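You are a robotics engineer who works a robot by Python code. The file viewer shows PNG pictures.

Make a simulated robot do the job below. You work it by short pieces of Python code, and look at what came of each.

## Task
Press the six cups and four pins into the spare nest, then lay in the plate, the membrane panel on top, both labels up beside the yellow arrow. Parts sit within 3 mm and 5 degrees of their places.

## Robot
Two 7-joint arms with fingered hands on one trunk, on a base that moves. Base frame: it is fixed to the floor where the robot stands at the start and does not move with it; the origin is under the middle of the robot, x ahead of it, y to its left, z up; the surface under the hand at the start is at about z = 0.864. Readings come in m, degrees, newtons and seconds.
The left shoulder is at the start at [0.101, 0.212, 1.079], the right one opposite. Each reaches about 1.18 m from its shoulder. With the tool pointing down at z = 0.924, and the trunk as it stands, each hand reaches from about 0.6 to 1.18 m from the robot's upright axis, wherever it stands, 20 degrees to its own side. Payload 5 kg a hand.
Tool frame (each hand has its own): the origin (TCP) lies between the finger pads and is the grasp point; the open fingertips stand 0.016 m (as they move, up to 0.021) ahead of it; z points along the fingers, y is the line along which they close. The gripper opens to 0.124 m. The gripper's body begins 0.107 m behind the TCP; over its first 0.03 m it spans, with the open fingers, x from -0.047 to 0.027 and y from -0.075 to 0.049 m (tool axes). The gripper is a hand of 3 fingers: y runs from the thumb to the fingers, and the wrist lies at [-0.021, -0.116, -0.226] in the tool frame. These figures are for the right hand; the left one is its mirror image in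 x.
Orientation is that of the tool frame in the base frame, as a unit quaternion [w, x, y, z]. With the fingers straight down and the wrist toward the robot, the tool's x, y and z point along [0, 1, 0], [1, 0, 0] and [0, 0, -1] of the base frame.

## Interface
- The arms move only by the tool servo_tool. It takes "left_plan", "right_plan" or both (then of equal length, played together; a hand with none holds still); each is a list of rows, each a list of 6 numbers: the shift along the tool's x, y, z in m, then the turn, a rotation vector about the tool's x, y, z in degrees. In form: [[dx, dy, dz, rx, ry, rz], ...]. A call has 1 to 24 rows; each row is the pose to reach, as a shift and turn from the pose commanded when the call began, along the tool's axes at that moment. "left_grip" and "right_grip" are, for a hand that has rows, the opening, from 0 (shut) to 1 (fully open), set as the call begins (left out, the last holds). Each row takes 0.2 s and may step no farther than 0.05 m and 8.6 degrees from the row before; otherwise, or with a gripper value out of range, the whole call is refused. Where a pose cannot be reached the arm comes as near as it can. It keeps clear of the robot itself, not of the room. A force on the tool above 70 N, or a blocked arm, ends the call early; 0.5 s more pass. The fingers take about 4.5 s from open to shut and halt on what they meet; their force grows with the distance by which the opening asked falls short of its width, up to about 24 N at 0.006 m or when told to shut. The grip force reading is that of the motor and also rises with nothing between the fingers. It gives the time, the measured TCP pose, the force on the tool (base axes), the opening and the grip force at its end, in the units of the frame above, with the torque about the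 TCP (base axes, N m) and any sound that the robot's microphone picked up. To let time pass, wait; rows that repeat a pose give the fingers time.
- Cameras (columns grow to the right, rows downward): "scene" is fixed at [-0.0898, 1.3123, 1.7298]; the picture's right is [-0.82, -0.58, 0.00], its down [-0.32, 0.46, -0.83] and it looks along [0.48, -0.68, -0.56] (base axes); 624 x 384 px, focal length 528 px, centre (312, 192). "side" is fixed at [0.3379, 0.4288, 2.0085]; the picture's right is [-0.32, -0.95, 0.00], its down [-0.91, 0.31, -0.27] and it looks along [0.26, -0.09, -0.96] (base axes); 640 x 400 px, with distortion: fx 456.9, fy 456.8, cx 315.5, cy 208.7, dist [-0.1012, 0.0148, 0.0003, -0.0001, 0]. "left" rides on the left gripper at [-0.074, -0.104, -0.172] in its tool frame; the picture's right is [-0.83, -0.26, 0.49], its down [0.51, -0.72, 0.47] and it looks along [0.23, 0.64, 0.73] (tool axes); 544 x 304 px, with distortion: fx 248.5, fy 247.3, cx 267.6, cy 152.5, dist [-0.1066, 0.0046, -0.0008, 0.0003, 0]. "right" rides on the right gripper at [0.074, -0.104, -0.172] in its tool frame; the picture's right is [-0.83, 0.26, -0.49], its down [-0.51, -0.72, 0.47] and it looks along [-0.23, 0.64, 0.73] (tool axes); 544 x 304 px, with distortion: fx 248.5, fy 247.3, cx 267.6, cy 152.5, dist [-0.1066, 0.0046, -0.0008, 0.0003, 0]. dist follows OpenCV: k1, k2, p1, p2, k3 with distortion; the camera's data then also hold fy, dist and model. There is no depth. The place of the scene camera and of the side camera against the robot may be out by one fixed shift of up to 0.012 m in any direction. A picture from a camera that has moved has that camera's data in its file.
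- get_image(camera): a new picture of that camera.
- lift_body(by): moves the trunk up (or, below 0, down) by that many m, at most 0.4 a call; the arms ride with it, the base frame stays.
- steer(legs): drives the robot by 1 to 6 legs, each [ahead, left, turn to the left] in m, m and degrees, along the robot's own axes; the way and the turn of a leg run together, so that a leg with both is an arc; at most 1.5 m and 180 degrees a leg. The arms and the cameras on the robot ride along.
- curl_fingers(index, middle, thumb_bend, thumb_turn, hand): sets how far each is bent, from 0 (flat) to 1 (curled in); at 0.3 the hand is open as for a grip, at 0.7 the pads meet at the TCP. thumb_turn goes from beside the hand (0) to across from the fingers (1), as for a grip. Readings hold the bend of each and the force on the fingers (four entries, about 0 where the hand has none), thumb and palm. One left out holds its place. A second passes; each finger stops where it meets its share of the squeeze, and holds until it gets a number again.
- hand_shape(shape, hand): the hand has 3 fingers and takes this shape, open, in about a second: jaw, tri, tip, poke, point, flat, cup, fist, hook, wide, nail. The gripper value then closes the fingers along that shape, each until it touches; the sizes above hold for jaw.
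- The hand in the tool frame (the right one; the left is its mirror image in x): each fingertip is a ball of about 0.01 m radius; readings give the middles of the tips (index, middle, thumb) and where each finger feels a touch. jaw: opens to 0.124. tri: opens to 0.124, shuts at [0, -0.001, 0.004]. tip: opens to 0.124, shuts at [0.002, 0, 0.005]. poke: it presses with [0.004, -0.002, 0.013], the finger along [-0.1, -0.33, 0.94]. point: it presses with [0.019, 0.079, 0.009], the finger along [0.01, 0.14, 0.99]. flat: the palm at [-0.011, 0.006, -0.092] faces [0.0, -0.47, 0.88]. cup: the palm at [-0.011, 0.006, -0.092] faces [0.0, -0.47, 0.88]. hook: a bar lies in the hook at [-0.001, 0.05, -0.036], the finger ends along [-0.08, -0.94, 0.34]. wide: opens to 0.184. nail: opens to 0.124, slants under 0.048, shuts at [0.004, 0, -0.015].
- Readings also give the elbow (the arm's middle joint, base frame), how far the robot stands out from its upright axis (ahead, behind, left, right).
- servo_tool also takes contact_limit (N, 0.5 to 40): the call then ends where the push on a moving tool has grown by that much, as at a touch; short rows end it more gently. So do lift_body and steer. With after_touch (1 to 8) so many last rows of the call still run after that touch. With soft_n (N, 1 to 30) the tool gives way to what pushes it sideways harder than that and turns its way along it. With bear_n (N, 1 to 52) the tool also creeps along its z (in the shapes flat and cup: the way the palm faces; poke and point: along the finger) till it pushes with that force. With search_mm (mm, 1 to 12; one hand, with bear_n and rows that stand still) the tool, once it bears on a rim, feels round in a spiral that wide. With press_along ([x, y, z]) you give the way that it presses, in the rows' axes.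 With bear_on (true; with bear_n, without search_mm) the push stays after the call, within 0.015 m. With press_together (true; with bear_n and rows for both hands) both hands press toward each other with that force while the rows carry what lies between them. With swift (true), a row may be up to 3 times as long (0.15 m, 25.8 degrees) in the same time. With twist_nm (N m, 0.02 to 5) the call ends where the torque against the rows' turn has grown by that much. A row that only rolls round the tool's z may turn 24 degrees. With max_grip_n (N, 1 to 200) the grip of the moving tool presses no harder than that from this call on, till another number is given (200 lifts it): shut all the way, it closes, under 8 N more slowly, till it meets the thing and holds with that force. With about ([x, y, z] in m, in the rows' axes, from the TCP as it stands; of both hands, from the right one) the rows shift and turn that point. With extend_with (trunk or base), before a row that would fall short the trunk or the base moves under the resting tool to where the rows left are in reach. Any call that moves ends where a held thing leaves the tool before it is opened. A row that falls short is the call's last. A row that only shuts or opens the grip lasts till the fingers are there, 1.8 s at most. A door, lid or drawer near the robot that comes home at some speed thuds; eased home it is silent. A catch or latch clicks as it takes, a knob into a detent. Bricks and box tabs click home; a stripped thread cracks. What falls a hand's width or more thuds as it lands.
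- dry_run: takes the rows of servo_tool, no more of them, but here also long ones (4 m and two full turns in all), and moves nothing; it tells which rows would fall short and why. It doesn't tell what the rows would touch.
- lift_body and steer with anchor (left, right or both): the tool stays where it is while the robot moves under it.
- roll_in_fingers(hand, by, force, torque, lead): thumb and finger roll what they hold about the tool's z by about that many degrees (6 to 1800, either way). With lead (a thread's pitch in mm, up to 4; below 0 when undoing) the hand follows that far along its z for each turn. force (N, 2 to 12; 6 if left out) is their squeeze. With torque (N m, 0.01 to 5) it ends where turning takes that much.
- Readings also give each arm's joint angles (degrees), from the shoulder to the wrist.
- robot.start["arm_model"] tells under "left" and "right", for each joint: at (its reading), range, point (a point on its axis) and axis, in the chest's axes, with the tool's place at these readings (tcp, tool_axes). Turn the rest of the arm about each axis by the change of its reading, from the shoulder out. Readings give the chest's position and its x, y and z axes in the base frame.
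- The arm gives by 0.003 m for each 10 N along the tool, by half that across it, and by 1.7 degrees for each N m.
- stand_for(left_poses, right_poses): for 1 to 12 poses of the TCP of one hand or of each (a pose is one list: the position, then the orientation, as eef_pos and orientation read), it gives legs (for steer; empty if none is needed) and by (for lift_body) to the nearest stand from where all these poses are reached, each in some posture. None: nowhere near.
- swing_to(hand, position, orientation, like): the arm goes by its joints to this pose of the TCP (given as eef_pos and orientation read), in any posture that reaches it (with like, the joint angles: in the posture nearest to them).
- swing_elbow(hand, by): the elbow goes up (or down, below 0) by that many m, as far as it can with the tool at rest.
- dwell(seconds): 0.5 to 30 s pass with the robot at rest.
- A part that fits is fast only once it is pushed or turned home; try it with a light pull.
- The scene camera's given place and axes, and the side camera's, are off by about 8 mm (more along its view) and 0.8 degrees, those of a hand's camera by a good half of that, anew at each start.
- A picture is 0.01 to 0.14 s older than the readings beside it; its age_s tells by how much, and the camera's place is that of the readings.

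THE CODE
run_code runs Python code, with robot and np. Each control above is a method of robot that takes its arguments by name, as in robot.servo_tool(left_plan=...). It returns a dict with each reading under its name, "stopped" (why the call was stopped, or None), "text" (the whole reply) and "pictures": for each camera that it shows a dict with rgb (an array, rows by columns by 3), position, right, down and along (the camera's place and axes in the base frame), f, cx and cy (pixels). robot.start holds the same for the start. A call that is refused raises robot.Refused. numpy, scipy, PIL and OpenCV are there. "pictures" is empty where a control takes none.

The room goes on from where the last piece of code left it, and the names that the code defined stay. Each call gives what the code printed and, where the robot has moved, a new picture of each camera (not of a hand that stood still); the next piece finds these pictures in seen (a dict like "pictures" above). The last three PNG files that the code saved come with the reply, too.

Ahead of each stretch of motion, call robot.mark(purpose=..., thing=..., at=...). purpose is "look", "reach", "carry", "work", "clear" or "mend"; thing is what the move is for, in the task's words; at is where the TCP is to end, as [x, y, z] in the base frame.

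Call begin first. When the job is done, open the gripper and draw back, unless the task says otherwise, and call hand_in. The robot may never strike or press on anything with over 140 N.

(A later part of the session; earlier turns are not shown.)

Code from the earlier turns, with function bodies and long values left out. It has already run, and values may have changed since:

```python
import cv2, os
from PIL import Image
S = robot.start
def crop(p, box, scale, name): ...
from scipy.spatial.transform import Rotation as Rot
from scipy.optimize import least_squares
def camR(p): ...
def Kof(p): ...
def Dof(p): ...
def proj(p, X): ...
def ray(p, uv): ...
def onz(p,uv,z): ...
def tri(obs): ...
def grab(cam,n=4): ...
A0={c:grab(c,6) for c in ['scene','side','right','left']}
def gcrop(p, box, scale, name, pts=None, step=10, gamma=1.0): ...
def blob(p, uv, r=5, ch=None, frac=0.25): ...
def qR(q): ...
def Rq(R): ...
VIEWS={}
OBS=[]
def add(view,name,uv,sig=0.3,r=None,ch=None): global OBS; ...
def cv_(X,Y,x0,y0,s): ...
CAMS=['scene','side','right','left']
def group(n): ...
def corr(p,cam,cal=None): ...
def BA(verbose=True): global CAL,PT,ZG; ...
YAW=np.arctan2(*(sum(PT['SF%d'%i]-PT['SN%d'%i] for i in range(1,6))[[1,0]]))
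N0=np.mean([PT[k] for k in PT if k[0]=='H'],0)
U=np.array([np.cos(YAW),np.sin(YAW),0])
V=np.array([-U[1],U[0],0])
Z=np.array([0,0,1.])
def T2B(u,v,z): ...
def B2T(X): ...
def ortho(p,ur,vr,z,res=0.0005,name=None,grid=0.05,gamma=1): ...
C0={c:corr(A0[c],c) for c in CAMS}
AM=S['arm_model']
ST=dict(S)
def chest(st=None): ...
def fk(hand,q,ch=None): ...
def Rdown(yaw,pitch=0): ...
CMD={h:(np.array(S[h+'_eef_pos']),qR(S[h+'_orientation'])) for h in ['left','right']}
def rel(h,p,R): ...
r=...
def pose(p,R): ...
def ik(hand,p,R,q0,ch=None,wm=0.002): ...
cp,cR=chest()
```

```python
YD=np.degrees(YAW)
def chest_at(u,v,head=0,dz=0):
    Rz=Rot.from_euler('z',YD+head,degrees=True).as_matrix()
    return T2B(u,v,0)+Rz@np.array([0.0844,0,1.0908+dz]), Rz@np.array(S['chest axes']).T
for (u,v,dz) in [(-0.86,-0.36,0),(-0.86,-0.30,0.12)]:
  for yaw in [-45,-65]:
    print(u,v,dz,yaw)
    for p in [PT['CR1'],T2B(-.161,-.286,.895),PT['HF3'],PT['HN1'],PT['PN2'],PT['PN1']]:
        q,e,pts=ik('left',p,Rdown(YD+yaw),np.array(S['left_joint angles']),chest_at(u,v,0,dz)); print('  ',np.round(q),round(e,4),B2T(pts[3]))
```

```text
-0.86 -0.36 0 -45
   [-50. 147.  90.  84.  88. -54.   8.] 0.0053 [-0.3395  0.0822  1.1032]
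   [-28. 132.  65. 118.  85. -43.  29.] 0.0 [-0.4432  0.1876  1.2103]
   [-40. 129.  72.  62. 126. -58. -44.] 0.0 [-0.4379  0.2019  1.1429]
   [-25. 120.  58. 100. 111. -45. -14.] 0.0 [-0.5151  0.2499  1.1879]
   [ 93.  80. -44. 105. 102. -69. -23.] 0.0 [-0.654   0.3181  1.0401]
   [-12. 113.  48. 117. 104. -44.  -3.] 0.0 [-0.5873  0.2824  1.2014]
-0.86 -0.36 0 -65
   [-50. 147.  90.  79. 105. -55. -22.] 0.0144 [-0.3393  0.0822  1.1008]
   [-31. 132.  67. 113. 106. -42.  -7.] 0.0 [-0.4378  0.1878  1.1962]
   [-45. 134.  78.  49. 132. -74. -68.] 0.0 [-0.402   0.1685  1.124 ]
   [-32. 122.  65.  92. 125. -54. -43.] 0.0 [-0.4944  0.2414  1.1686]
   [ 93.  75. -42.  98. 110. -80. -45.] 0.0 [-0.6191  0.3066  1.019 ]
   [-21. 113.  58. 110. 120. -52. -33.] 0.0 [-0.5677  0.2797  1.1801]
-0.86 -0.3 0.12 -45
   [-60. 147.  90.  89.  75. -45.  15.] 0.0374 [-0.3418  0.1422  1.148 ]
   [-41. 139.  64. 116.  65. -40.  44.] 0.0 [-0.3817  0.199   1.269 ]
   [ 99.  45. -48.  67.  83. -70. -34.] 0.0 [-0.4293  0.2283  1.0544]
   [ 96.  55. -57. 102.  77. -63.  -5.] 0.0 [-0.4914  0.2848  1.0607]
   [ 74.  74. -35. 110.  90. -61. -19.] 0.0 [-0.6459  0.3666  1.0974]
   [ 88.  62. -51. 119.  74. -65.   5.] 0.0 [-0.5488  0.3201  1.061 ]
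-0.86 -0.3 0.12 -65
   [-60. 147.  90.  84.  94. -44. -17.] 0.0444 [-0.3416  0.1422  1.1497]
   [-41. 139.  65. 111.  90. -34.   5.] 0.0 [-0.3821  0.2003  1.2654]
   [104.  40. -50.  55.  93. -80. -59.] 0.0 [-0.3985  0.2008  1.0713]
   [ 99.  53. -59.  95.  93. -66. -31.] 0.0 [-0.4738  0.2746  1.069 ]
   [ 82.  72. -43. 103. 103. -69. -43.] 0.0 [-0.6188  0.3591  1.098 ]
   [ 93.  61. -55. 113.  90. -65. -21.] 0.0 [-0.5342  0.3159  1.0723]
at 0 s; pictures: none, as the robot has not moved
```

```python
LOG=[]
def upd(r,show=True,hands=('left','right')):
    global ST
    ST={**ST,**{k:v for k,v in r.items() if k!='pictures'}}; LOG.append({k:v for k,v in r.items() if k!='pictures'})
    if show:
        print('t',r.get('time_s'),'stopped',r.get('stopped'))
        for h in hands:
            if h+'_eef_pos' in r:
                R=qR(r[h+'_orientation'])
                print(' ',h,'T',B2T(r[h+'_eef_pos']),'err mm',np.round((np.array(r[h+'_eef_pos'])-CMD[h][0])*1000,1),'rot',np.round(np.degrees(Rot.from_matrix(R@CMD[h][1].T).as_rotvec()),2),'F',r[h+'_force'],'w',r[h+'_grip_width'],'g',r[h+'_grasp_force'])
        known=set(S.keys())
        for k in r:
            if k not in known: print('  ',k,':',r[k])
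    return r
def sync(h): CMD[h]=(np.array(ST[h+'_eef_pos']),qR(ST[h+'_orientation']))
robot.mark(purpose='reach',thing='cups',at=[0.14,0.65,1.183])
r=robot.steer(legs=[[-0.13,0.03,20]])
print(r['text']); upd(r,False); sync('left'); sync('right')
print(B2T(np.r_[r['robot x, y, heading'][:2],0]),B2T(r['left_eef_pos']),B2T(r['right_eef_pos']))
```

```text
time_s: 2.1
left_eef_pos: [0.1482, 0.6617, 1.1825]
left_orientation: [0.0, 0.572, 0.821, 0.0]
left_force: [-0.3, -0.6, -0.2]
left_wrist_torque: [0.0, 0.02, 0.03]
left_grip_width: 0.1238
left_grasp_force: 0.1
left_shape: jaw
left_bend: [0.3, 0.3, 0.3, 0.97]
left_finger forces: [0.0, 0.1, 0.0, 0.0, 0.1, 0.1]
left_fingertips: [[-0.0089, 0.0715, 0.0043], [0.0162, 0.0717, 0.0051], [-0.0005, -0.0718, 0.0024]]
left_joint angles: [39.7, 86.6, 48.6, 117.5, 94.4, -104.3, 25.9]
left_elbow: [-0.2569, 0.6948, 1.0783]
right_eef_pos: [0.4333, 0.3438, 1.1169]
right_orientation: [0.0, 0.573, 0.82, 0.0]
right_force: [0.7, 0.2, -0.1]
right_wrist_torque: [-0.02, -0.01, 0.02]
right_grip_width: 0.1237
right_grasp_force: 0.0
right_shape: jaw
right_bend: [0.3, 0.3, 0.3, 0.97]
right_finger forces: [0.1, 0.0, 0.0, 0.0, 0.0, 0.1]
right_fingertips: [[0.0096, 0.0709, 0.0039], [-0.016, 0.0724, 0.0047], [0.0005, -0.0722, 0.0017]]
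right_joint angles: [133.1, 14.3, -62.9, 108.7, 65.6, -115.2, 81.8]
right_elbow: [0.4986, -0.0778, 1.1471]
trunk travel left (down, up): [-0.267, 0.296]
robot x, y, heading: [-0.1365, 0.0047, 20.6]
stands out: [0.747, 0.298, 0.769, 0.379]
chest position: [-0.0559, 0.0363, 1.0904]
chest axes: [[0.7532, 0.2784, -0.596], [-0.3465, 0.938, 0.0002], [0.5591, 0.2064, 0.803]]
[-0.8559 -0.3694  0.    ] [-0.3622  0.1493  1.1825] [-0.2041 -0.2474  1.1169]
at 2 s; pictures: scene, right, left, side
```

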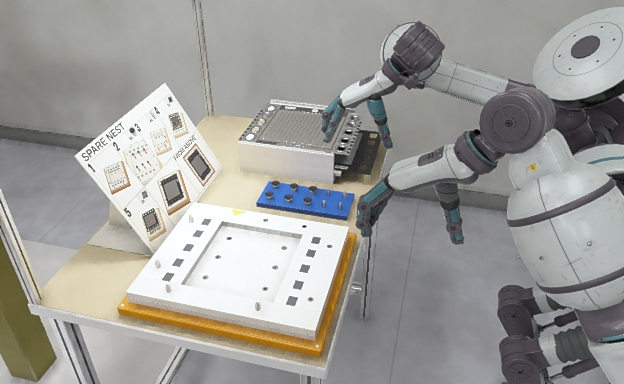

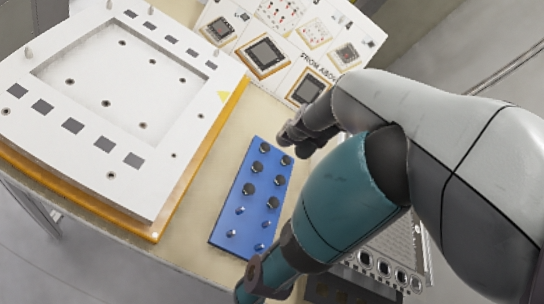

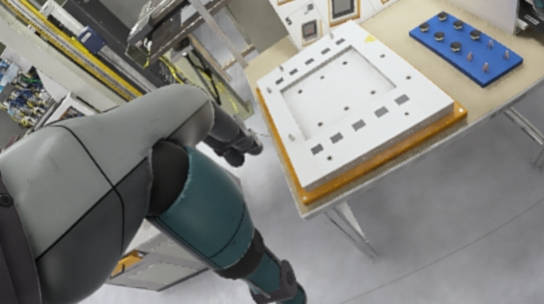

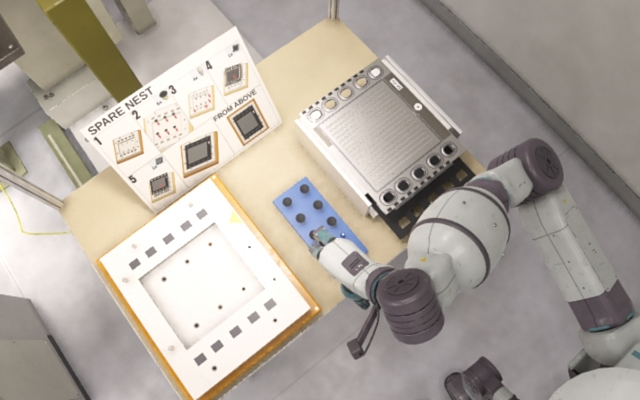

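```python
def auto(view,names,show=None,maxd=3.0):
    cam,p=VIEWS[view]; pc=corr(p,cam); got=[]
    for n in names:
        X=PT[n]; uv=proj(pc,X)[0]; d=(X-pc['position'])@pc['along']
        if d<0.05: continue
        rad={'S':0.0175,'H':0.0065,'P':0.0065}[n[0]]
        ring=proj(pc,[X+rad*(np.cos(a)*U+np.sin(a)*V) for a in np.arange(0,6.28,.5)])
        r=int(np.ceil(np.linalg.norm(ring-uv,axis=1).max()+1.5))
        H,W=p['rgb'].shape[:2]
        if not(r<uv[0]<W-r-1 and r<uv[1]<H-r-1): continue
        if np.linalg.norm(ray(pc,uv)[0]-(X-pc['position'])/np.linalg.norm(X-pc['position']))>0.01: continue
        g=p['rgb'].mean(2); rv=np.array([g[int(round(uv[1]+r*np.sin(a))),int(round(uv[0]+r*np.cos(a)))] for a in np.arange(0,6.28,.3)])
        if np.percentile(rv,15)<0.75*np.percentile(rv,85) or np.median(rv)<120: continue
        try: m,area=blob(p,uv,r)
        except Exception: continue
        if np.linalg.norm(m-uv)<maxd:
            add(view,n,m,0.15 if n[0]=='S' else max(0.35,0.0005*pc['f']/d)); got.append(m)
    if show: gcrop(p,(0,0,p['rgb'].shape[1],p['rgb'].shape[0]),2.5,show,np.array(got) if got else None,50)
    return len(got)
A1={c:grab(c,5) for c in CAMS}
NEST=[n for n in PT if n[0] in 'SHP']
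for c in ['side','right','left']:
    VIEWS[c+'1']=(c,A1[c]); print(c,auto(c+'1',NEST))
OBS=[o for o in OBS if not(o[0]=='side0' and o[1] in NEST)]
sd=BA()
for c,b,n in [('right',(195,125,305,270),'a.png'),('left',(400,0,544,95),'b.png')]:
    gcrop(A1[c],b,8,n,proj(corr(A1[c],c),[PT[k] for k in PT if k[0] in 'CT']))
gcrop(A1['scene'],(235,90,395,225),8,'c.png')
for n in PT:
    if n[0] in 'CHP': print(n,B2T(PT[n]),sd[n])
```

```text
side 20
right 19
left 19
cost 23.11360398168754 n 128
scene [11.1  0.6 -0.4] [ 0.58 -0.42 -0.27]
side [-0.   8.9 -0.4] [-0.55  0.05  0.2 ]
right [-1.7 -0.7  4.2] [ 0.56  0.02 -0.07]
left [-0.9 -2.  -2.9] [-0.56  0.18  0.1 ]
{'bolt': (np.float64(0.8887), np.float64(0.0033)), 'cup': (np.float64(0.8941), np.float64(0.0028)), 'pocket': (np.float64(0.9021), np.float64(0.0027)), 'top': (np.float64(0.918), np.float64(0.0027)), 'tray': (np.float64(0.8773), np.float64(0.0029))}
CL1 [ 0.0403 -0.2873  0.8941] [0.0026 0.0023]
CL2 [-0.0147 -0.2871  0.8941] [0.0024 0.0022]
CL3 [-0.0702 -0.287   0.8941] [0.0023 0.0021]
CR1 [ 0.0402 -0.3432  0.8941] [0.0025 0.0022]
CR2 [-0.015  -0.3432  0.8941] [0.0024 0.0021]
CR3 [-0.0703 -0.343   0.8941] [0.0022 0.002 ]
HF1 [ 0.071  -0.0698  0.9021] [0.0028 0.0026]
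HF2 [ 0.0712 -0.      0.9021] [0.0029 0.0028]
HF3 [0.0714 0.0699 0.9021] [0.003  0.0029]
HN1 [-0.0693 -0.0696  0.9021] [0.0025 0.0024]
HN2 [-0.0691  0.0003  0.9021] [0.0026 0.0025]
HN3 [-0.0688  0.0703  0.9021] [0.0027 0.0027]
PN1 [-0.1764 -0.0844  0.918 ] [0.0023 0.0022]
PN2 [-0.1759  0.0902  0.918 ] [0.0025 0.0025]
PR1 [ 0.0008 -0.1418  0.918 ] [0.0026 0.0024]
PR2 [-0.0994 -0.1417  0.918 ] [0.0023 0.0022]
at 2 s; pictures: a.png, b.png, c.png
```

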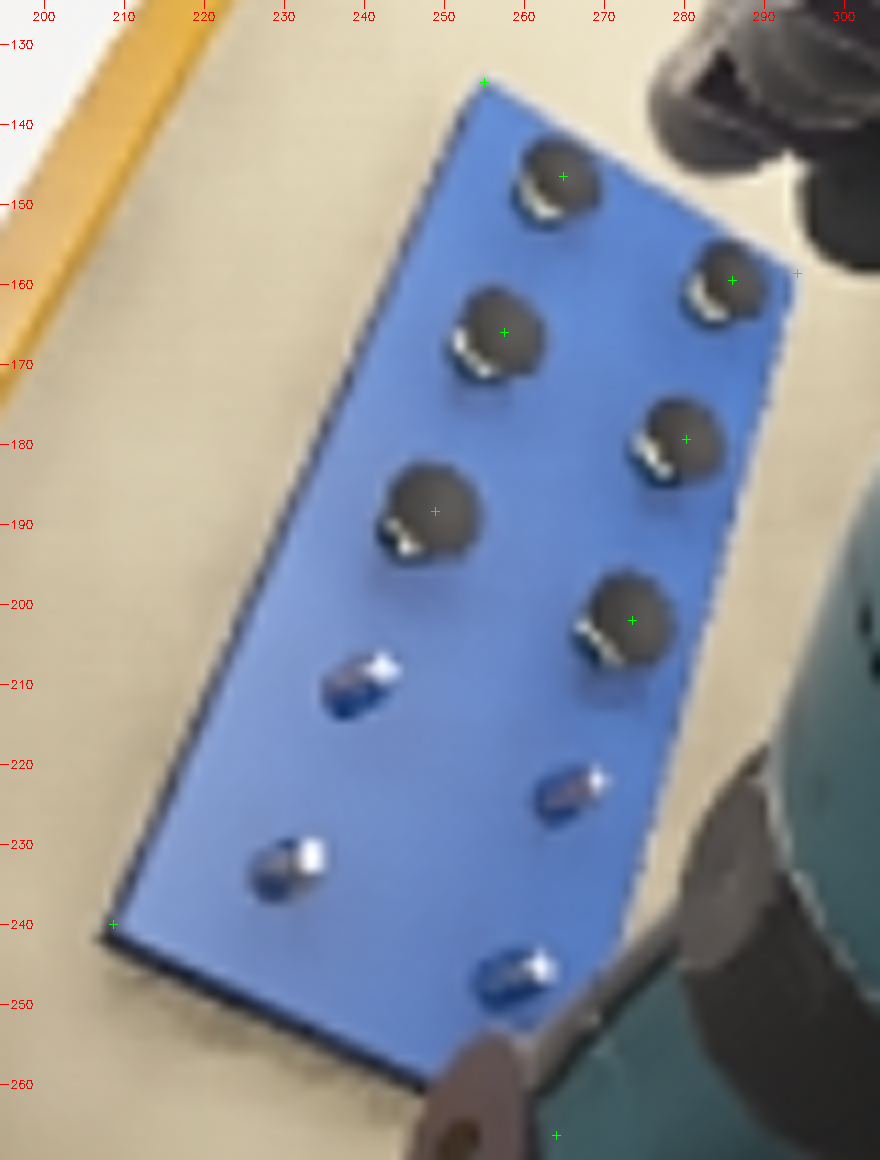

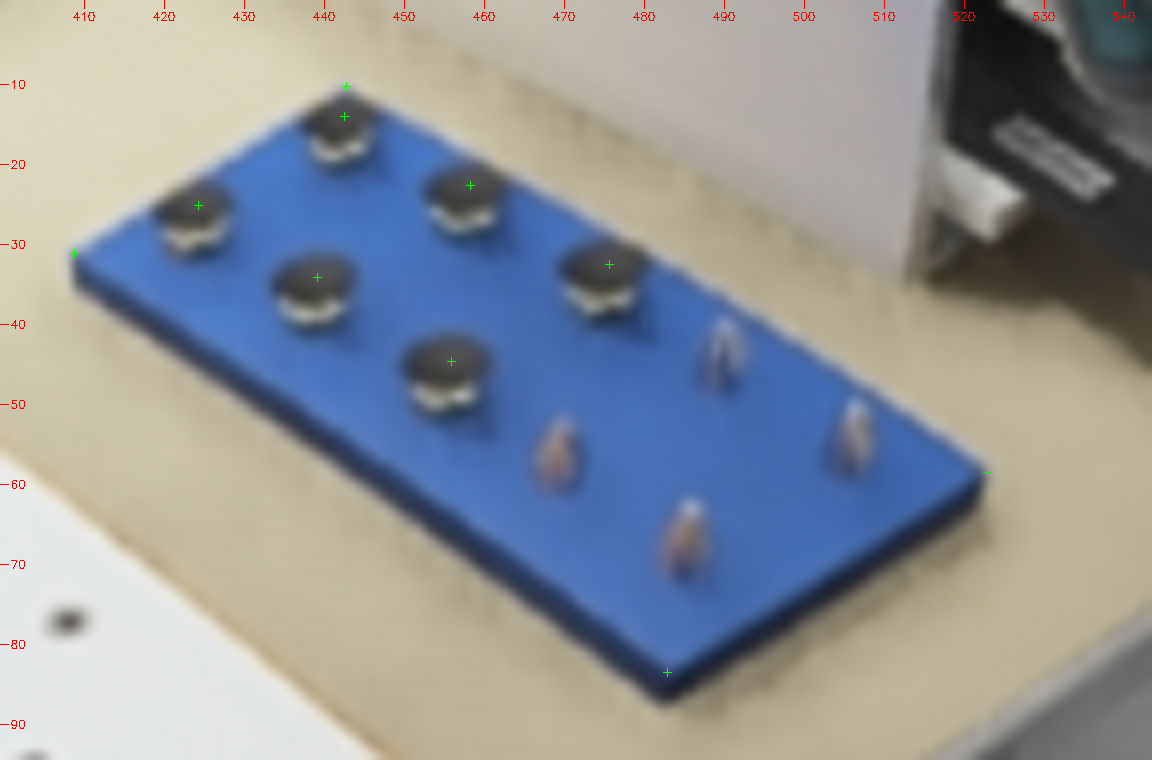

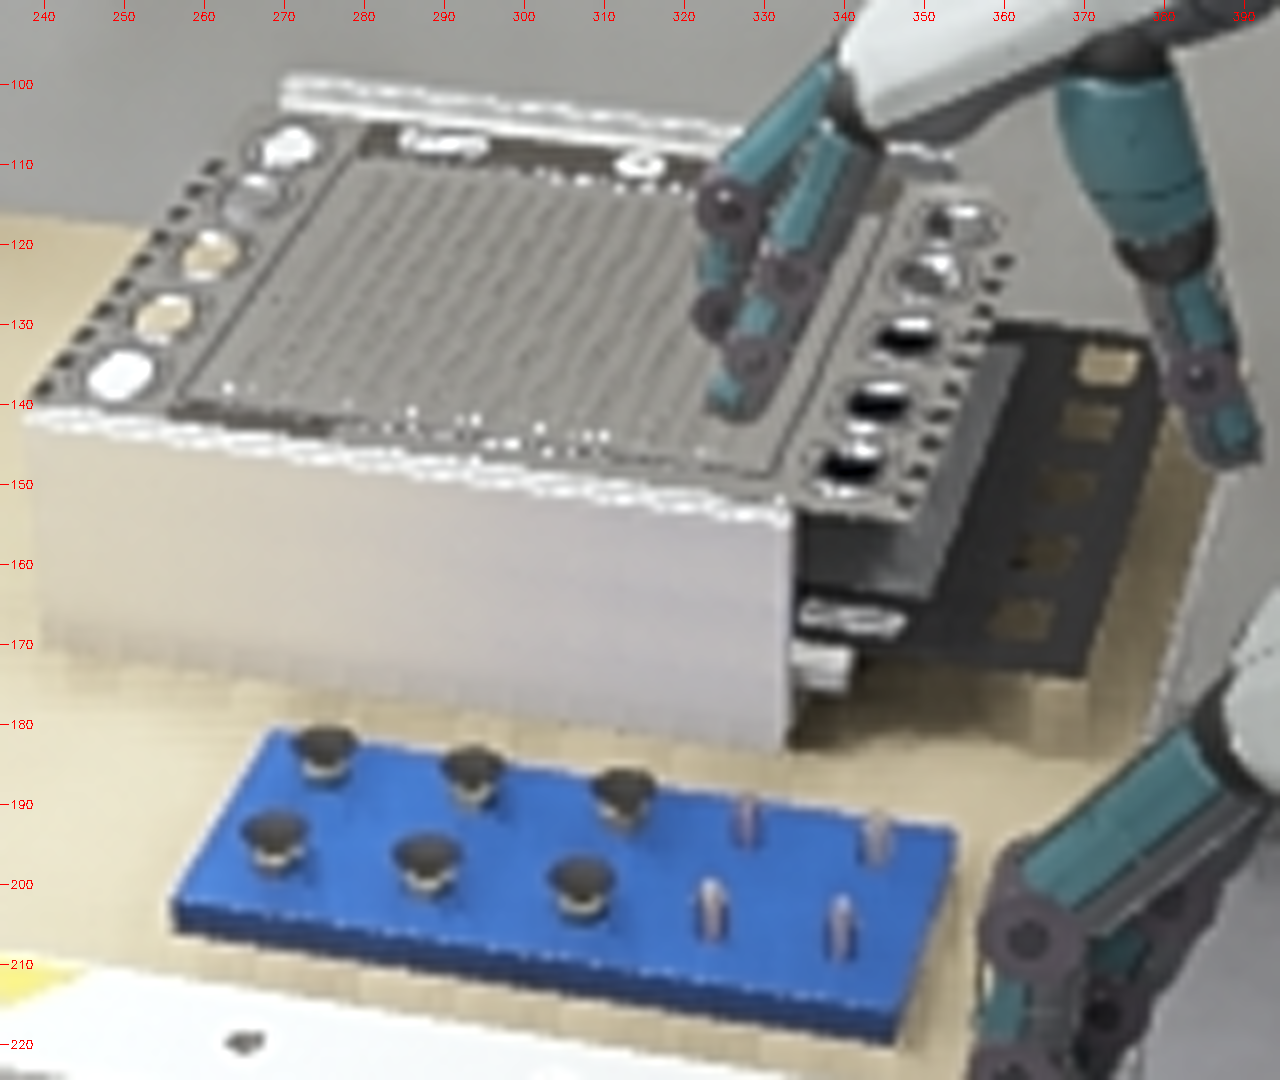

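```python
from scipy.spatial.transform import Slerp
for k,v in dict(CL1=(562,174),CL2=(504,331),CL3=(435,510),CR1=(730,279),CR2=(684,440),CR3=(630,618),TFL=(484,76),TFR=(797,272),TNL=(111,929)).items(): add('right1',k,cv_(*v,195,125,8),0.4)
for k,v in dict(CL1=(194,205),CL2=(314,279),CL3=(446,363),CR1=(340,118),CR2=(466,187),CR3=(604,266),TFL=(73,253),TNL=(666,676),TNR=(985,473)).items(): add('left1',k,cv_(*v,400,0,8),0.5)
for k,v in dict(TNL=(895,1015),TNR=(957,832)).items(): add('scene0',k,cv_(*v,235,90,8),0.5)
def curve(pts,rad=0.03,n=400):
    # polyline with rounded corners, sampled evenly by length
    pts=[np.array(p,float) for p in pts]; out=[pts[0]]
    for i in range(1,len(pts)-1):
        a,b,c=pts[i-1],pts[i],pts[i+1]; la,lc=np.linalg.norm(a-b),np.linalg.norm(c-b)
        if la<1e-6 or lc<1e-6: continue
        p=b+(a-b)/la*min(rad,la*0.5); q=b+(c-b)/lc*min(rad,lc*0.5)
        for t in np.linspace(0,1,15): out.append((1-t)**2*p+2*t*(1-t)*b+t*t*q)
    out.append(pts[-1]); out=np.array(out)
    s=np.r_[0,np.cumsum(np.linalg.norm(np.diff(out,axis=0),axis=1))]
    return (lambda f: np.array([np.interp(f*s[-1],s,out[:,i]) for i in range(3)])), s[-1]
def ease(n,a=0.3):
    t=(np.arange(n)+0.5)/n; v=np.minimum(1,np.minimum(t,1-t)/a+0.1); return np.cumsum(v)/v.sum()
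def plan(h,pts,R=None,n=None,v=0.04,w=7.0,rad=0.03):
    p0,R0=CMD[h]; R=R0 if R is None else R
    f,L=curve([p0]+list(pts),rad); ang=np.degrees(Rot.from_matrix(R0.T@R).magnitude())
    if n is None:
        n=2
        while n<24 and (np.diff(np.r_[0,ease(n)]).max()*L>v or np.diff(np.r_[0,ease(n)]).max()*ang>w): n+=1
    sl=Slerp([0,1],Rot.from_matrix([R0,R]))
    return [(f(s),sl(min(s,1)).as_matrix()) for s in ease(n)]
def run(left=None,right=None,dry=False,show=True,**kw):
    args={}
    for h,pl in(('left',left),('right',right)):
        if pl is not None: args[h+'_plan']=[rel(h,p,R) for p,R in pl]
    if dry:
        r=robot.dry_run(**args); print(r['text']); return r
    r=robot.servo_tool(**args,**kw)
    for h,pl in(('left',left),('right',right)):
        if pl is not None: CMD[h]=(np.array(pl[-1][0]),pl[-1][1])
    upd(r,show,[h for h,pl in(('left',left),('right',right)) if pl is not None])
    if r['stopped'] or 'bear_n' in kw or 'soft_n' in kw:
        for h,pl in(('left',left),('right',right)):
            if pl is not None: sync(h)
    return r
RC=Rdown(YD-65)
pl=plan('left',[T2B(-0.06,-0.10,1.03)],Rdown(YD-45),n=16)
pr=plan('right',[T2B(-0.24,-0.76,1.12)],Rdown(YD-30),n=16)
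r=run(pl,pr,dry=True)
if 'short' not in r['text']:
    robot.mark(purpose='reach',thing='cup',at=[float(x) for x in pl[-1][0]])
    r=run(pl,pr,left_grip=0.29); print(r['text'])
```

```text
every row is in reach
left fingertips at the last pose, as now bent (base frame): [[0.578, 0.493, 1.027], [0.59, 0.515, 1.026], [0.452, 0.561, 1.029]]
right fingertips at the last pose, as now bent (base frame): [[0.649, -0.152, 1.116], [0.645, -0.177, 1.115], [0.506, -0.137, 1.118]]
t 5.8 stopped None
  left T [-0.0592 -0.1013  1.0307] err mm [ 1.2 -1.   0.7] rot [-0.03  0.25  0.04] F [0.3, 0.3, -0.6] w 0.0353 g 0.1
  right T [-0.2406 -0.7615  1.1222] err mm [-0.  -1.6  2.2] rot [0.18 0.15 0.03] F [0.0, -0.3, 0.1] w 0.1237 g 0.1
   left joints allow a turn about the tool's z of : [110.0, -140.0]
   right joints allow a turn about the tool's z of : [20.0, -170.0]
time_s: 5.8
left_eef_pos: [0.519, 0.5308, 1.0307]
left_orientation: [-0.001, 0.843, 0.539, -0.002]
left_force: [0.3, 0.3, -0.6]
left_wrist_torque: [-0.02, -0.02, 0.01]
left_grip_width: 0.0353
left_grasp_force: 0.1
left_shape: jaw
left_bend: [0.58, 0.59, 0.59, 1.0]
left_finger forces: [0.1, 0.0, 0.0, 0.0, 0.0, 0.0]
left_fingertips: [[-0.0078, 0.0276, 0.0052], [0.0151, 0.0267, 0.0056], [-0.0004, -0.0287, 0.0036]]
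left_joint angles: [-9.0, 127.6, 49.0, 95.8, 125.0, -49.0, -16.4]
left_elbow: [-0.0136, 0.6628, 1.2828]
right_eef_pos: [0.5762, -0.1514, 1.1222]
right_orientation: [-0.002, 0.765, 0.644, 0.0]
right_force: [0.0, -0.3, 0.1]
right_wrist_torque: [-0.02, -0.01, -0.04]
right_grip_width: 0.1237
right_grasp_force: 0.1
right_shape: jaw
right_bend: [0.3, 0.3, 0.3, 0.97]
right_finger forces: [0.1, 0.0, 0.0, 0.0, 0.1, 0.0]
right_fingertips: [[0.0096, 0.0709, 0.0039], [-0.016, 0.0724, 0.0047], [0.0005, -0.0722, 0.0017]]
right_joint angles: [146.1, 73.8, -74.0, 122.9, 76.6, -107.5, 71.1]
right_elbow: [0.3314, -0.5261, 1.1466]
left joints allow a turn about the tool's z of: [110.0, -140.0]
right joints allow a turn about the tool's z of: [20.0, -170.0]
trunk travel left (down, up): [-0.267, 0.296]
robot x, y, heading: [-0.1366, 0.0046, 20.6]
stands out: [0.868, 0.298, 0.669, 0.747]
chest position: [-0.057, 0.0354, 1.091]
chest axes: [[0.754, 0.2787, -0.5948], [-0.3466, 0.938, 0.0001], [0.5579, 0.2061, 0.8039]]
at 6 s; pictures: scene, right, left, side
```

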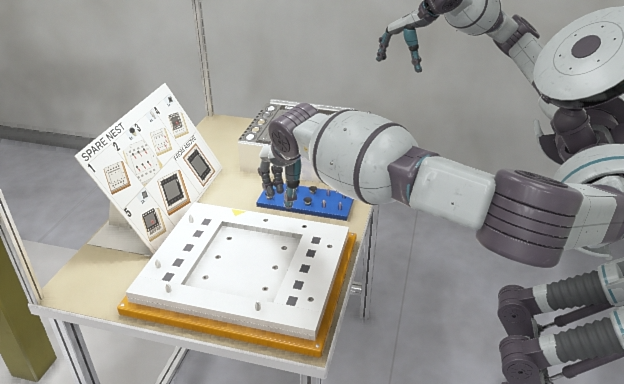

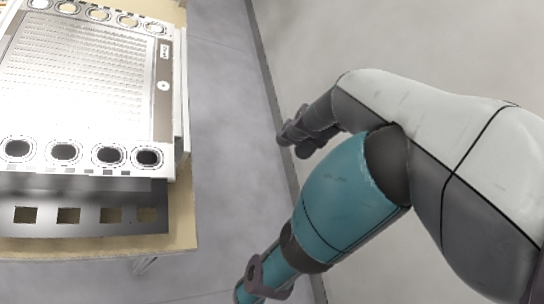

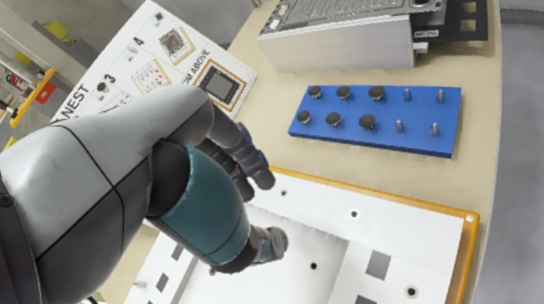

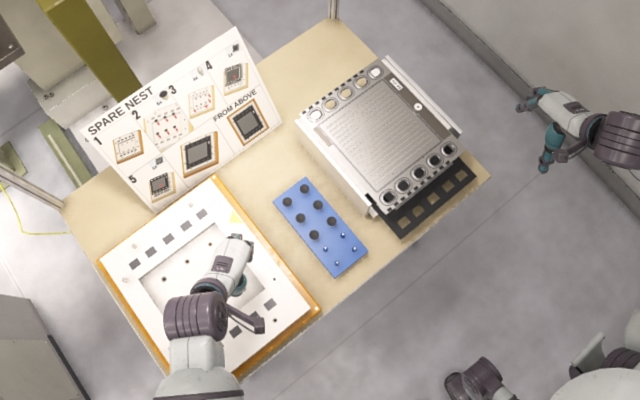

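```python
A2={c:grab(c,5) for c in ['left','right','side']}
VIEWS['left2']=('left',A2['left']); print(auto('left2',NEST,maxd=4))
sd=BA()
gcrop(A2['left'],(280,75,470,165),7,'a.png',proj(corr(A2['left'],'left'),[PT[k] for k in PT if k[0] in 'CT']))
gcrop(A2['left'],(230,150,490,304),5,'b.png',proj(corr(A2['left'],'left'),[PT[k] for k in PT if k[0] in 'SHPB']))
gcrop(A2['right'],(0,0,210,270),5,'c.png')
for yaw in [-65,-45]:
    R=Rdown(YD+yaw)
    run([(PT[k]+[0,0,dz],R) for k,dz in [('CL1',.06),('CL1',0),('HF3',.06),('HF3',.02),('CR1',.06),('CR1',0),('CR2',0),('CR3',0),('HN3',0.02)]],dry=True)
```

```text
6
cost 31.25718544163014 n 154
scene [11.1  1.2 -2.4] [ 0.6  -0.36 -0.29]
side [-0.5 11.2 -0.6] [-0.65  0.11  0.18]
right [-3.  -1.7  4.4] [ 0.57 -0.03 -0.08]
left [-2.5 -1.4 -2.3] [-0.55  0.16  0.1 ]
{'bolt': (np.float64(0.8878), np.float64(0.003)), 'cup': (np.float64(0.8929), np.float64(0.0023)), 'pocket': (np.float64(0.9012), np.float64(0.0024)), 'top': (np.float64(0.9172), np.float64(0.0023)), 'tray': (np.float64(0.8763), np.float64(0.0024))}
left hand would fall short: row 5, 6 (row 5: joint 2 at its end (1 is at the shoulder); short by 0.043 m and 0.0 degrees; another posture of the arm reaches the last pose; with extend_with the robot looks for a place from which the rows are in reach)
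left fingertips at the last pose, as now bent (base frame): [[0.465, 0.664, 0.917], [0.481, 0.681, 0.917], [0.43, 0.71, 0.918]]
left hand would fall short: row 5, 6 (row 5: joint 2 at its end (1 is at the shoulder); short by 0.014 m and 0.0 degrees; another posture of the arm reaches the last pose; with extend_with the robot looks for a place from which the rows are in reach)
left fingertips at the last pose, as now bent (base frame): [[0.473, 0.671, 0.917], [0.482, 0.692, 0.917], [0.425, 0.702, 0.918]]
at 6 s; pictures: scene, side, a.png, b.png, c.png
```

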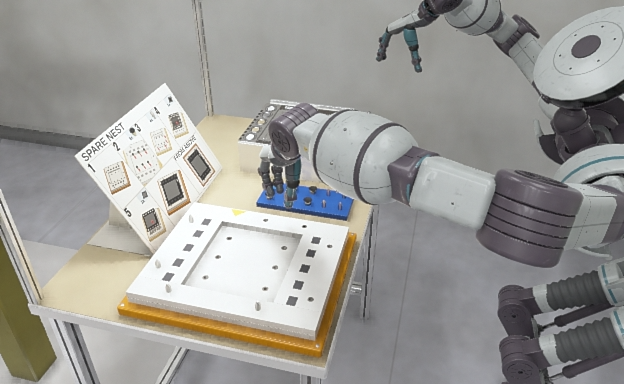

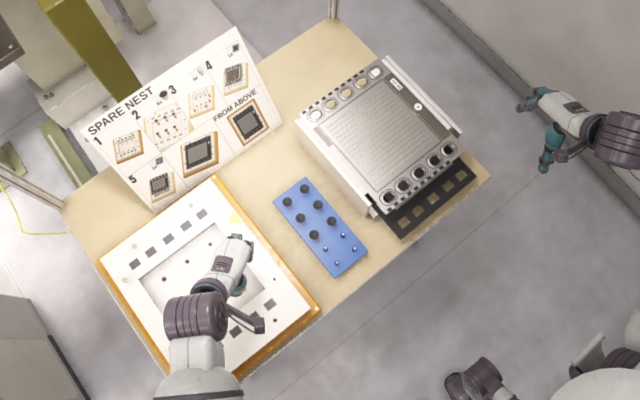

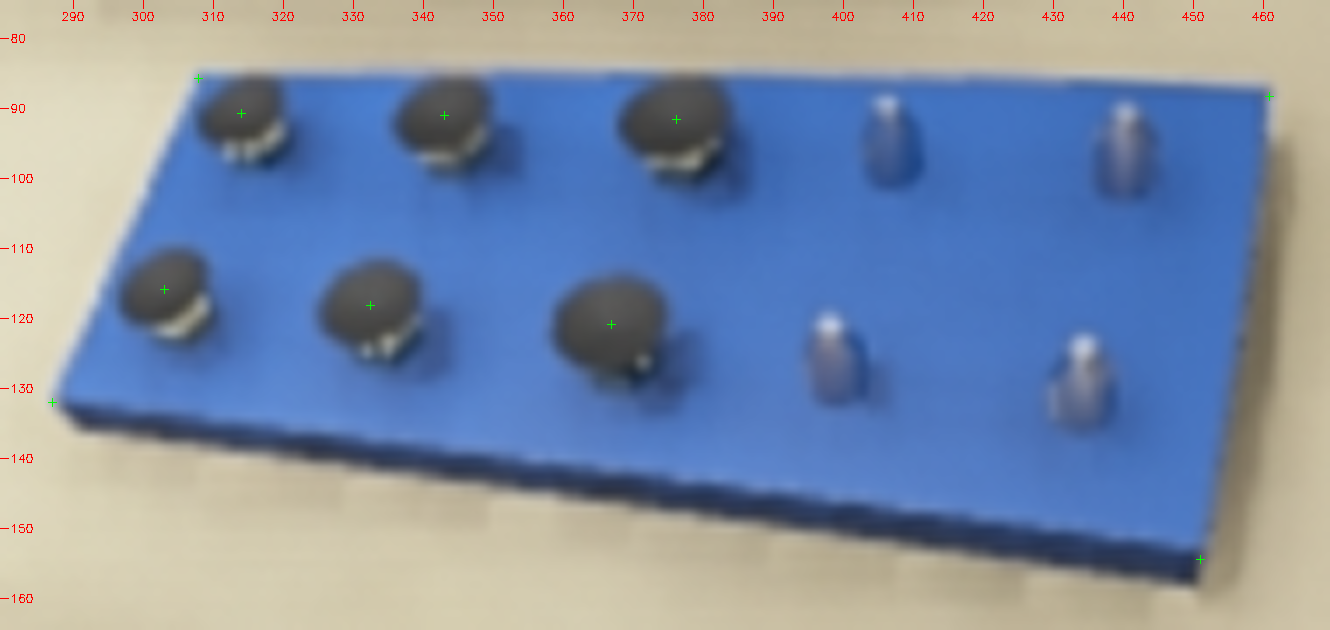

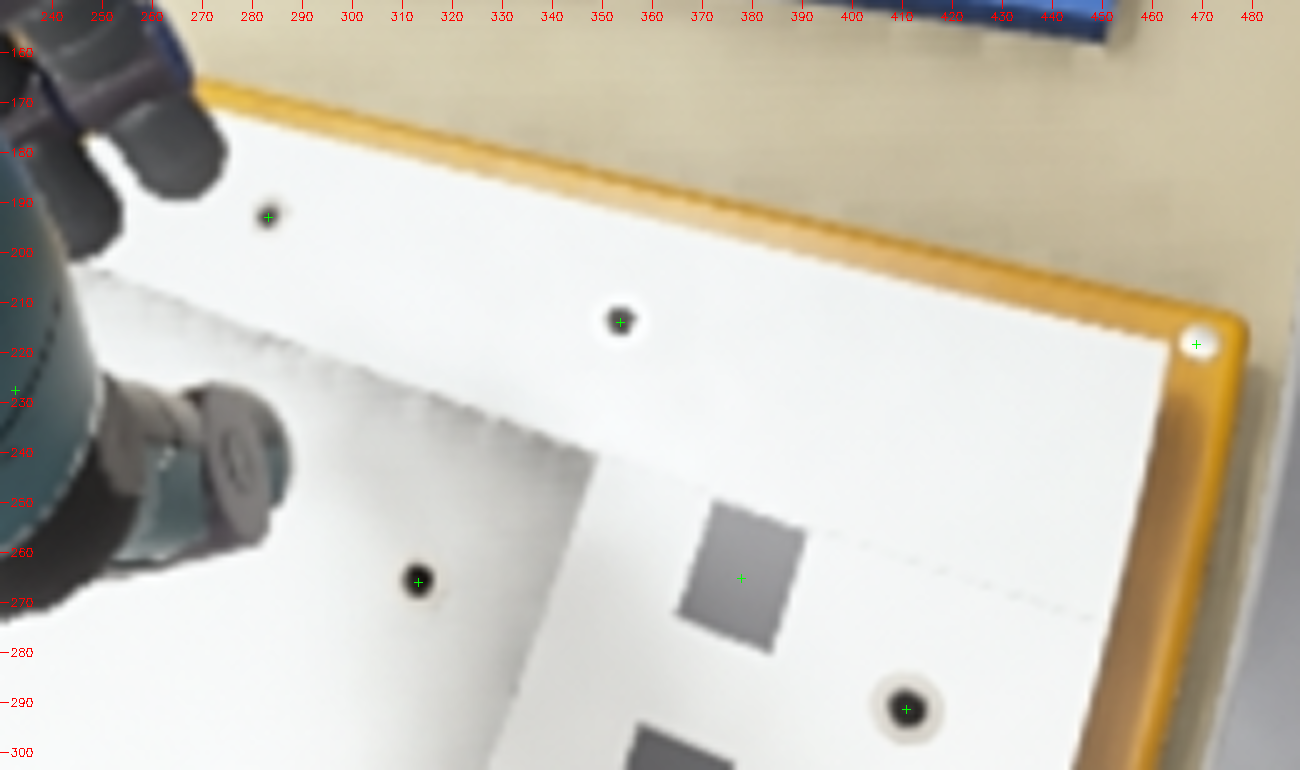

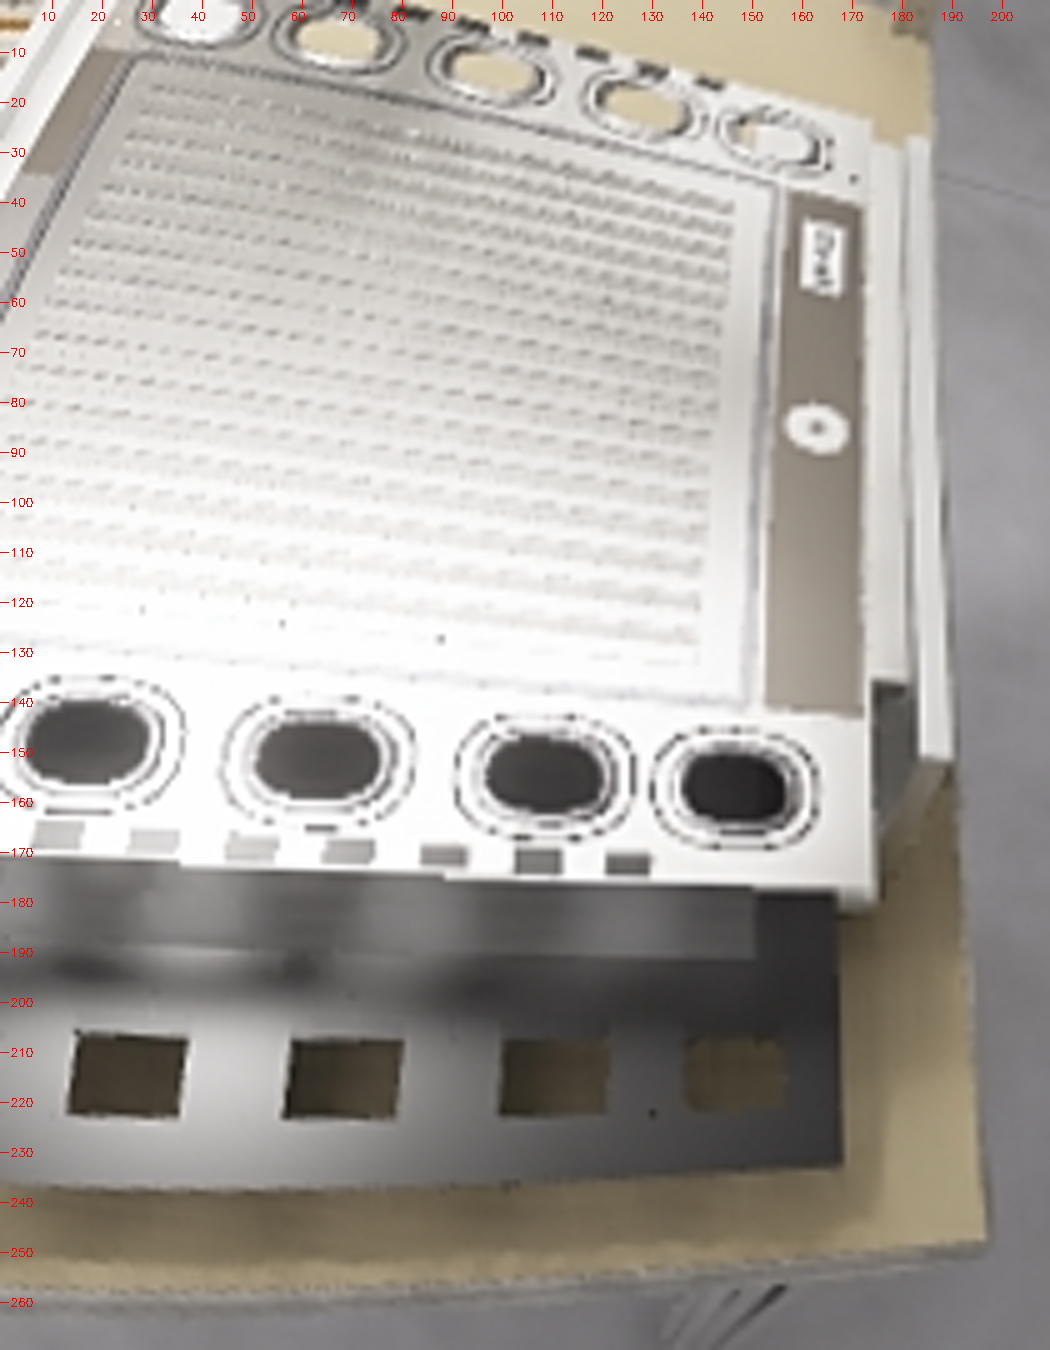

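```python
for k,v in dict(CL1=(164,286),CL2=(371,301),CL3=(610,322),CR1=(241,108),CR2=(443,113),CR3=(676,116),TFL=(55,401),TFR=(196,72),TNL=(1203,549),TNR=(1270,89)).items(): add('left2',k,cv_(*v,280,75,7),0.4)
add('left2','BNR',cv_(1199,342,230,150,5),0.4)
for k,v in dict(IL1=(829,324),IL2=(1084,346),IR1=(886,103),IR2=(1125,111)).items(): add('left2',k,cv_(*v,280,75,7),0.4)
for k,v in dict(IL1=(383,667),IL2=(311,856),IR1=(597,778),IR2=(541,967)).items(): add('right1',k,cv_(*v,195,125,8),0.4)
for k,v in dict(IL1=(328,1041),IL2=(386,1112),IR1=(416,971),IR2=(475,1042)).items(): add('side0',k,cv_(*v,260,40,5),0.4)
for k,v in dict(IL1=(637,763),IL2=(735,828),IR1=(718,668),IR2=(818,727)).items(): add('left0',k,cv_(*v,270,0,4),0.5)
sd=BA()
for n in PT:
    if n[0] in 'CHPI': print(n,B2T(PT[n]),sd[n])
RP=Rdown(YD-30)
GOFF=np.array([0.003,0.001,0.0035])   # cup top centre in the tool frame
tgt=PT['CL1']-RP@GOFF
robot.mark(purpose='reach',thing='cup',at=[float(x) for x in tgt])
r=run(plan('left',[tgt+[0,0,0.075],tgt+[0,0,0.028]],RP,v=0.035))
```

```text
cost 41.66798769730699 n 181
scene [12.   2.8  0.7] [ 0.51 -0.37 -0.27]
side [-3.  11.4 -0.1] [-0.65 -0.07  0.23]
right [-2.5 -1.8  3.8] [ 0.64 -0.03 -0.01]
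left [-2.  -1.9 -2.4] [-0.53  0.1   0.11]
{'bolt': (np.float64(0.8889), np.float64(0.0029)), 'cup': (np.float64(0.894), np.float64(0.0023)), 'pintip': (np.float64(0.8992), np.float64(0.0024)), 'pocket': (np.float64(0.9019), np.float64(0.0023)), 'top': (np.float64(0.9178), np.float64(0.0023)), 'tray': (np.float64(0.8776), np.float64(0.0023))}
CL1 [ 0.0406 -0.2866  0.894 ] [0.0007 0.0007]
CL2 [-0.0145 -0.2865  0.894 ] [0.0006 0.0007]
CL3 [-0.0698 -0.2862  0.894 ] [0.0006 0.0007]
CR1 [ 0.0405 -0.3425  0.894 ] [0.0007 0.0007]
CR2 [-0.0148 -0.3423  0.894 ] [0.0006 0.0007]
CR3 [-0.0699 -0.3422  0.894 ] [0.0006 0.0007]
HF1 [ 0.071  -0.0693  0.9019] [0.0009 0.0008]
HF2 [0.0711 0.0005 0.9019] [0.0009 0.0009]
HF3 [0.0712 0.0704 0.9019] [0.0009 0.0009]
HN1 [-0.0693 -0.0691  0.9019] [0.0007 0.0007]
HN2 [-0.0691  0.0008  0.9019] [0.0008 0.0008]
HN3 [-0.0689  0.0708  0.9019] [0.0008 0.0008]
IL1 [-0.1141 -0.2863  0.8992] [0.0007 0.0007]
IL2 [-0.1595 -0.2861  0.8992] [0.0006 0.0007]
IR1 [-0.1141 -0.3425  0.8992] [0.0007 0.0008]
IR2 [-0.1594 -0.3423  0.8992] [0.0006 0.0008]
PN1 [-0.1764 -0.0838  0.9178] [0.0007 0.0006]
PN2 [-0.1759  0.0908  0.9178] [0.0008 0.0007]
PR1 [ 0.0009 -0.1411  0.9178] [0.0008 0.0007]
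PR2 [-0.0993 -0.1411  0.9178] [0.0007 0.0006]
t 8.3 stopped None
  left T [ 0.0344 -0.2892  0.9264] err mm [-3.4 -1.8  0.9] rot [0.1  0.24 0.03] F [-0.8, -0.3, 0.3] w 0.0353 g 0.0
   left joints allow a turn about the tool's z of : [40.0, -30.0]
at 8 s; pictures: scene, left, side
```

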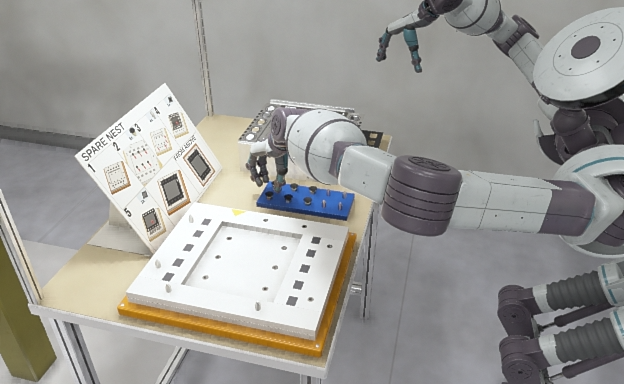

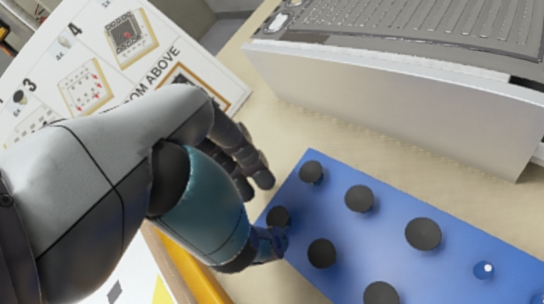

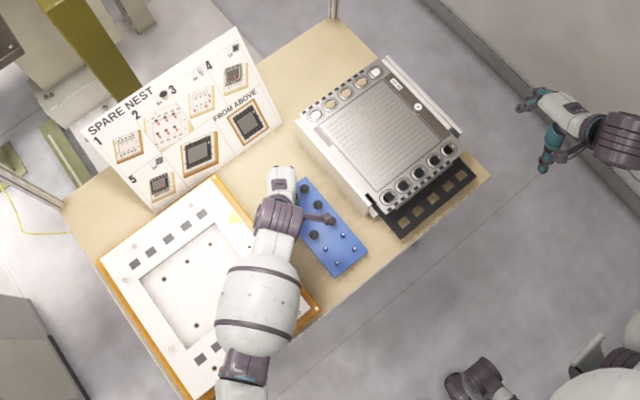

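```python
print(ST['left_joint angles'],ST['chest position'],ST['left_eef_pos'],ST['left_orientation'],ST['left_fingertips'])
A3=grab('left',5); VIEWS['left3']=('left',A3)
def tool(h): return np.array(ST[h+'_eef_pos']),qR(ST[h+'_orientation'])
def tips(h):
    p,R=tool(h); return p+np.array(ST[h+'_fingertips'])@R.T
for v,st in [('left0',S),('left1',LOG[0]),('left2',LOG[1]),('left3',LOG[2])]:
    p=VIEWS[v][1]; R=qR(st['left_orientation'])
    print(R.T@(p['position']-st['left_eef_pos']), (camR(p)@R).ravel())
pc=corr(A3,'left')
def circ(c,r,n=12,a=U,b=V): return [np.array(c)+r*(np.cos(t)*a+np.sin(t)*b) for t in np.arange(n)*2*np.pi/n]
def ballring(pc,c,r=0.01,n=12):
    d=c-pc['position']; d/=np.linalg.norm(d); a=np.cross(d,Z); a/=np.linalg.norm(a); return circ(c,r,n,a,np.cross(d,a))
pts=[]
for k in PT:
    if k[0]=='C': pts+=circ(PT[k],0.012,8)
    if k[0] in 'TI': pts.append(PT[k])
for t in tips('left'): pts+=ballring(pc,t)
gcrop(A3,(220,135,390,285),8,'a.png',proj(pc,pts))
gcrop(A3,(340,180,520,304),7,'b.png',proj(pc,pts))
gcrop(A3,(0,0,260,150),5,'c.png')
```

```text
[-31.8, 145.0, 66.6, 89.1, 92.4, -45.8, 26.3] [-0.0563, 0.0349, 1.0907] [0.6716, 0.3867, 0.9264] [-0.002, 0.765, 0.644, -0.001] [[-0.0078, 0.0276, 0.0052], [0.0151, 0.0267, 0.0056], [-0.0004, -0.0287, 0.0036]]
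[-0.0728 -0.1036 -0.1707] [-0.8307 -0.2616  0.4914  0.5071 -0.7198  0.474   0.2298  0.6429  0.7307]
[-0.0758 -0.1026 -0.1713] [-0.83   -0.2613  0.4929  0.507  -0.7221  0.4707  0.2329  0.6406  0.7317]
[-0.0738 -0.105  -0.1714] [-0.8304 -0.2629  0.4911  0.5074 -0.7211  0.4717  0.2302  0.641   0.7323]
[-0.0734 -0.1024 -0.1705] [-0.8311 -0.2602  0.4916  0.506  -0.7205  0.4742  0.2308  0.6429  0.7305]
at 8 s; pictures: a.png, b.png, c.png
```

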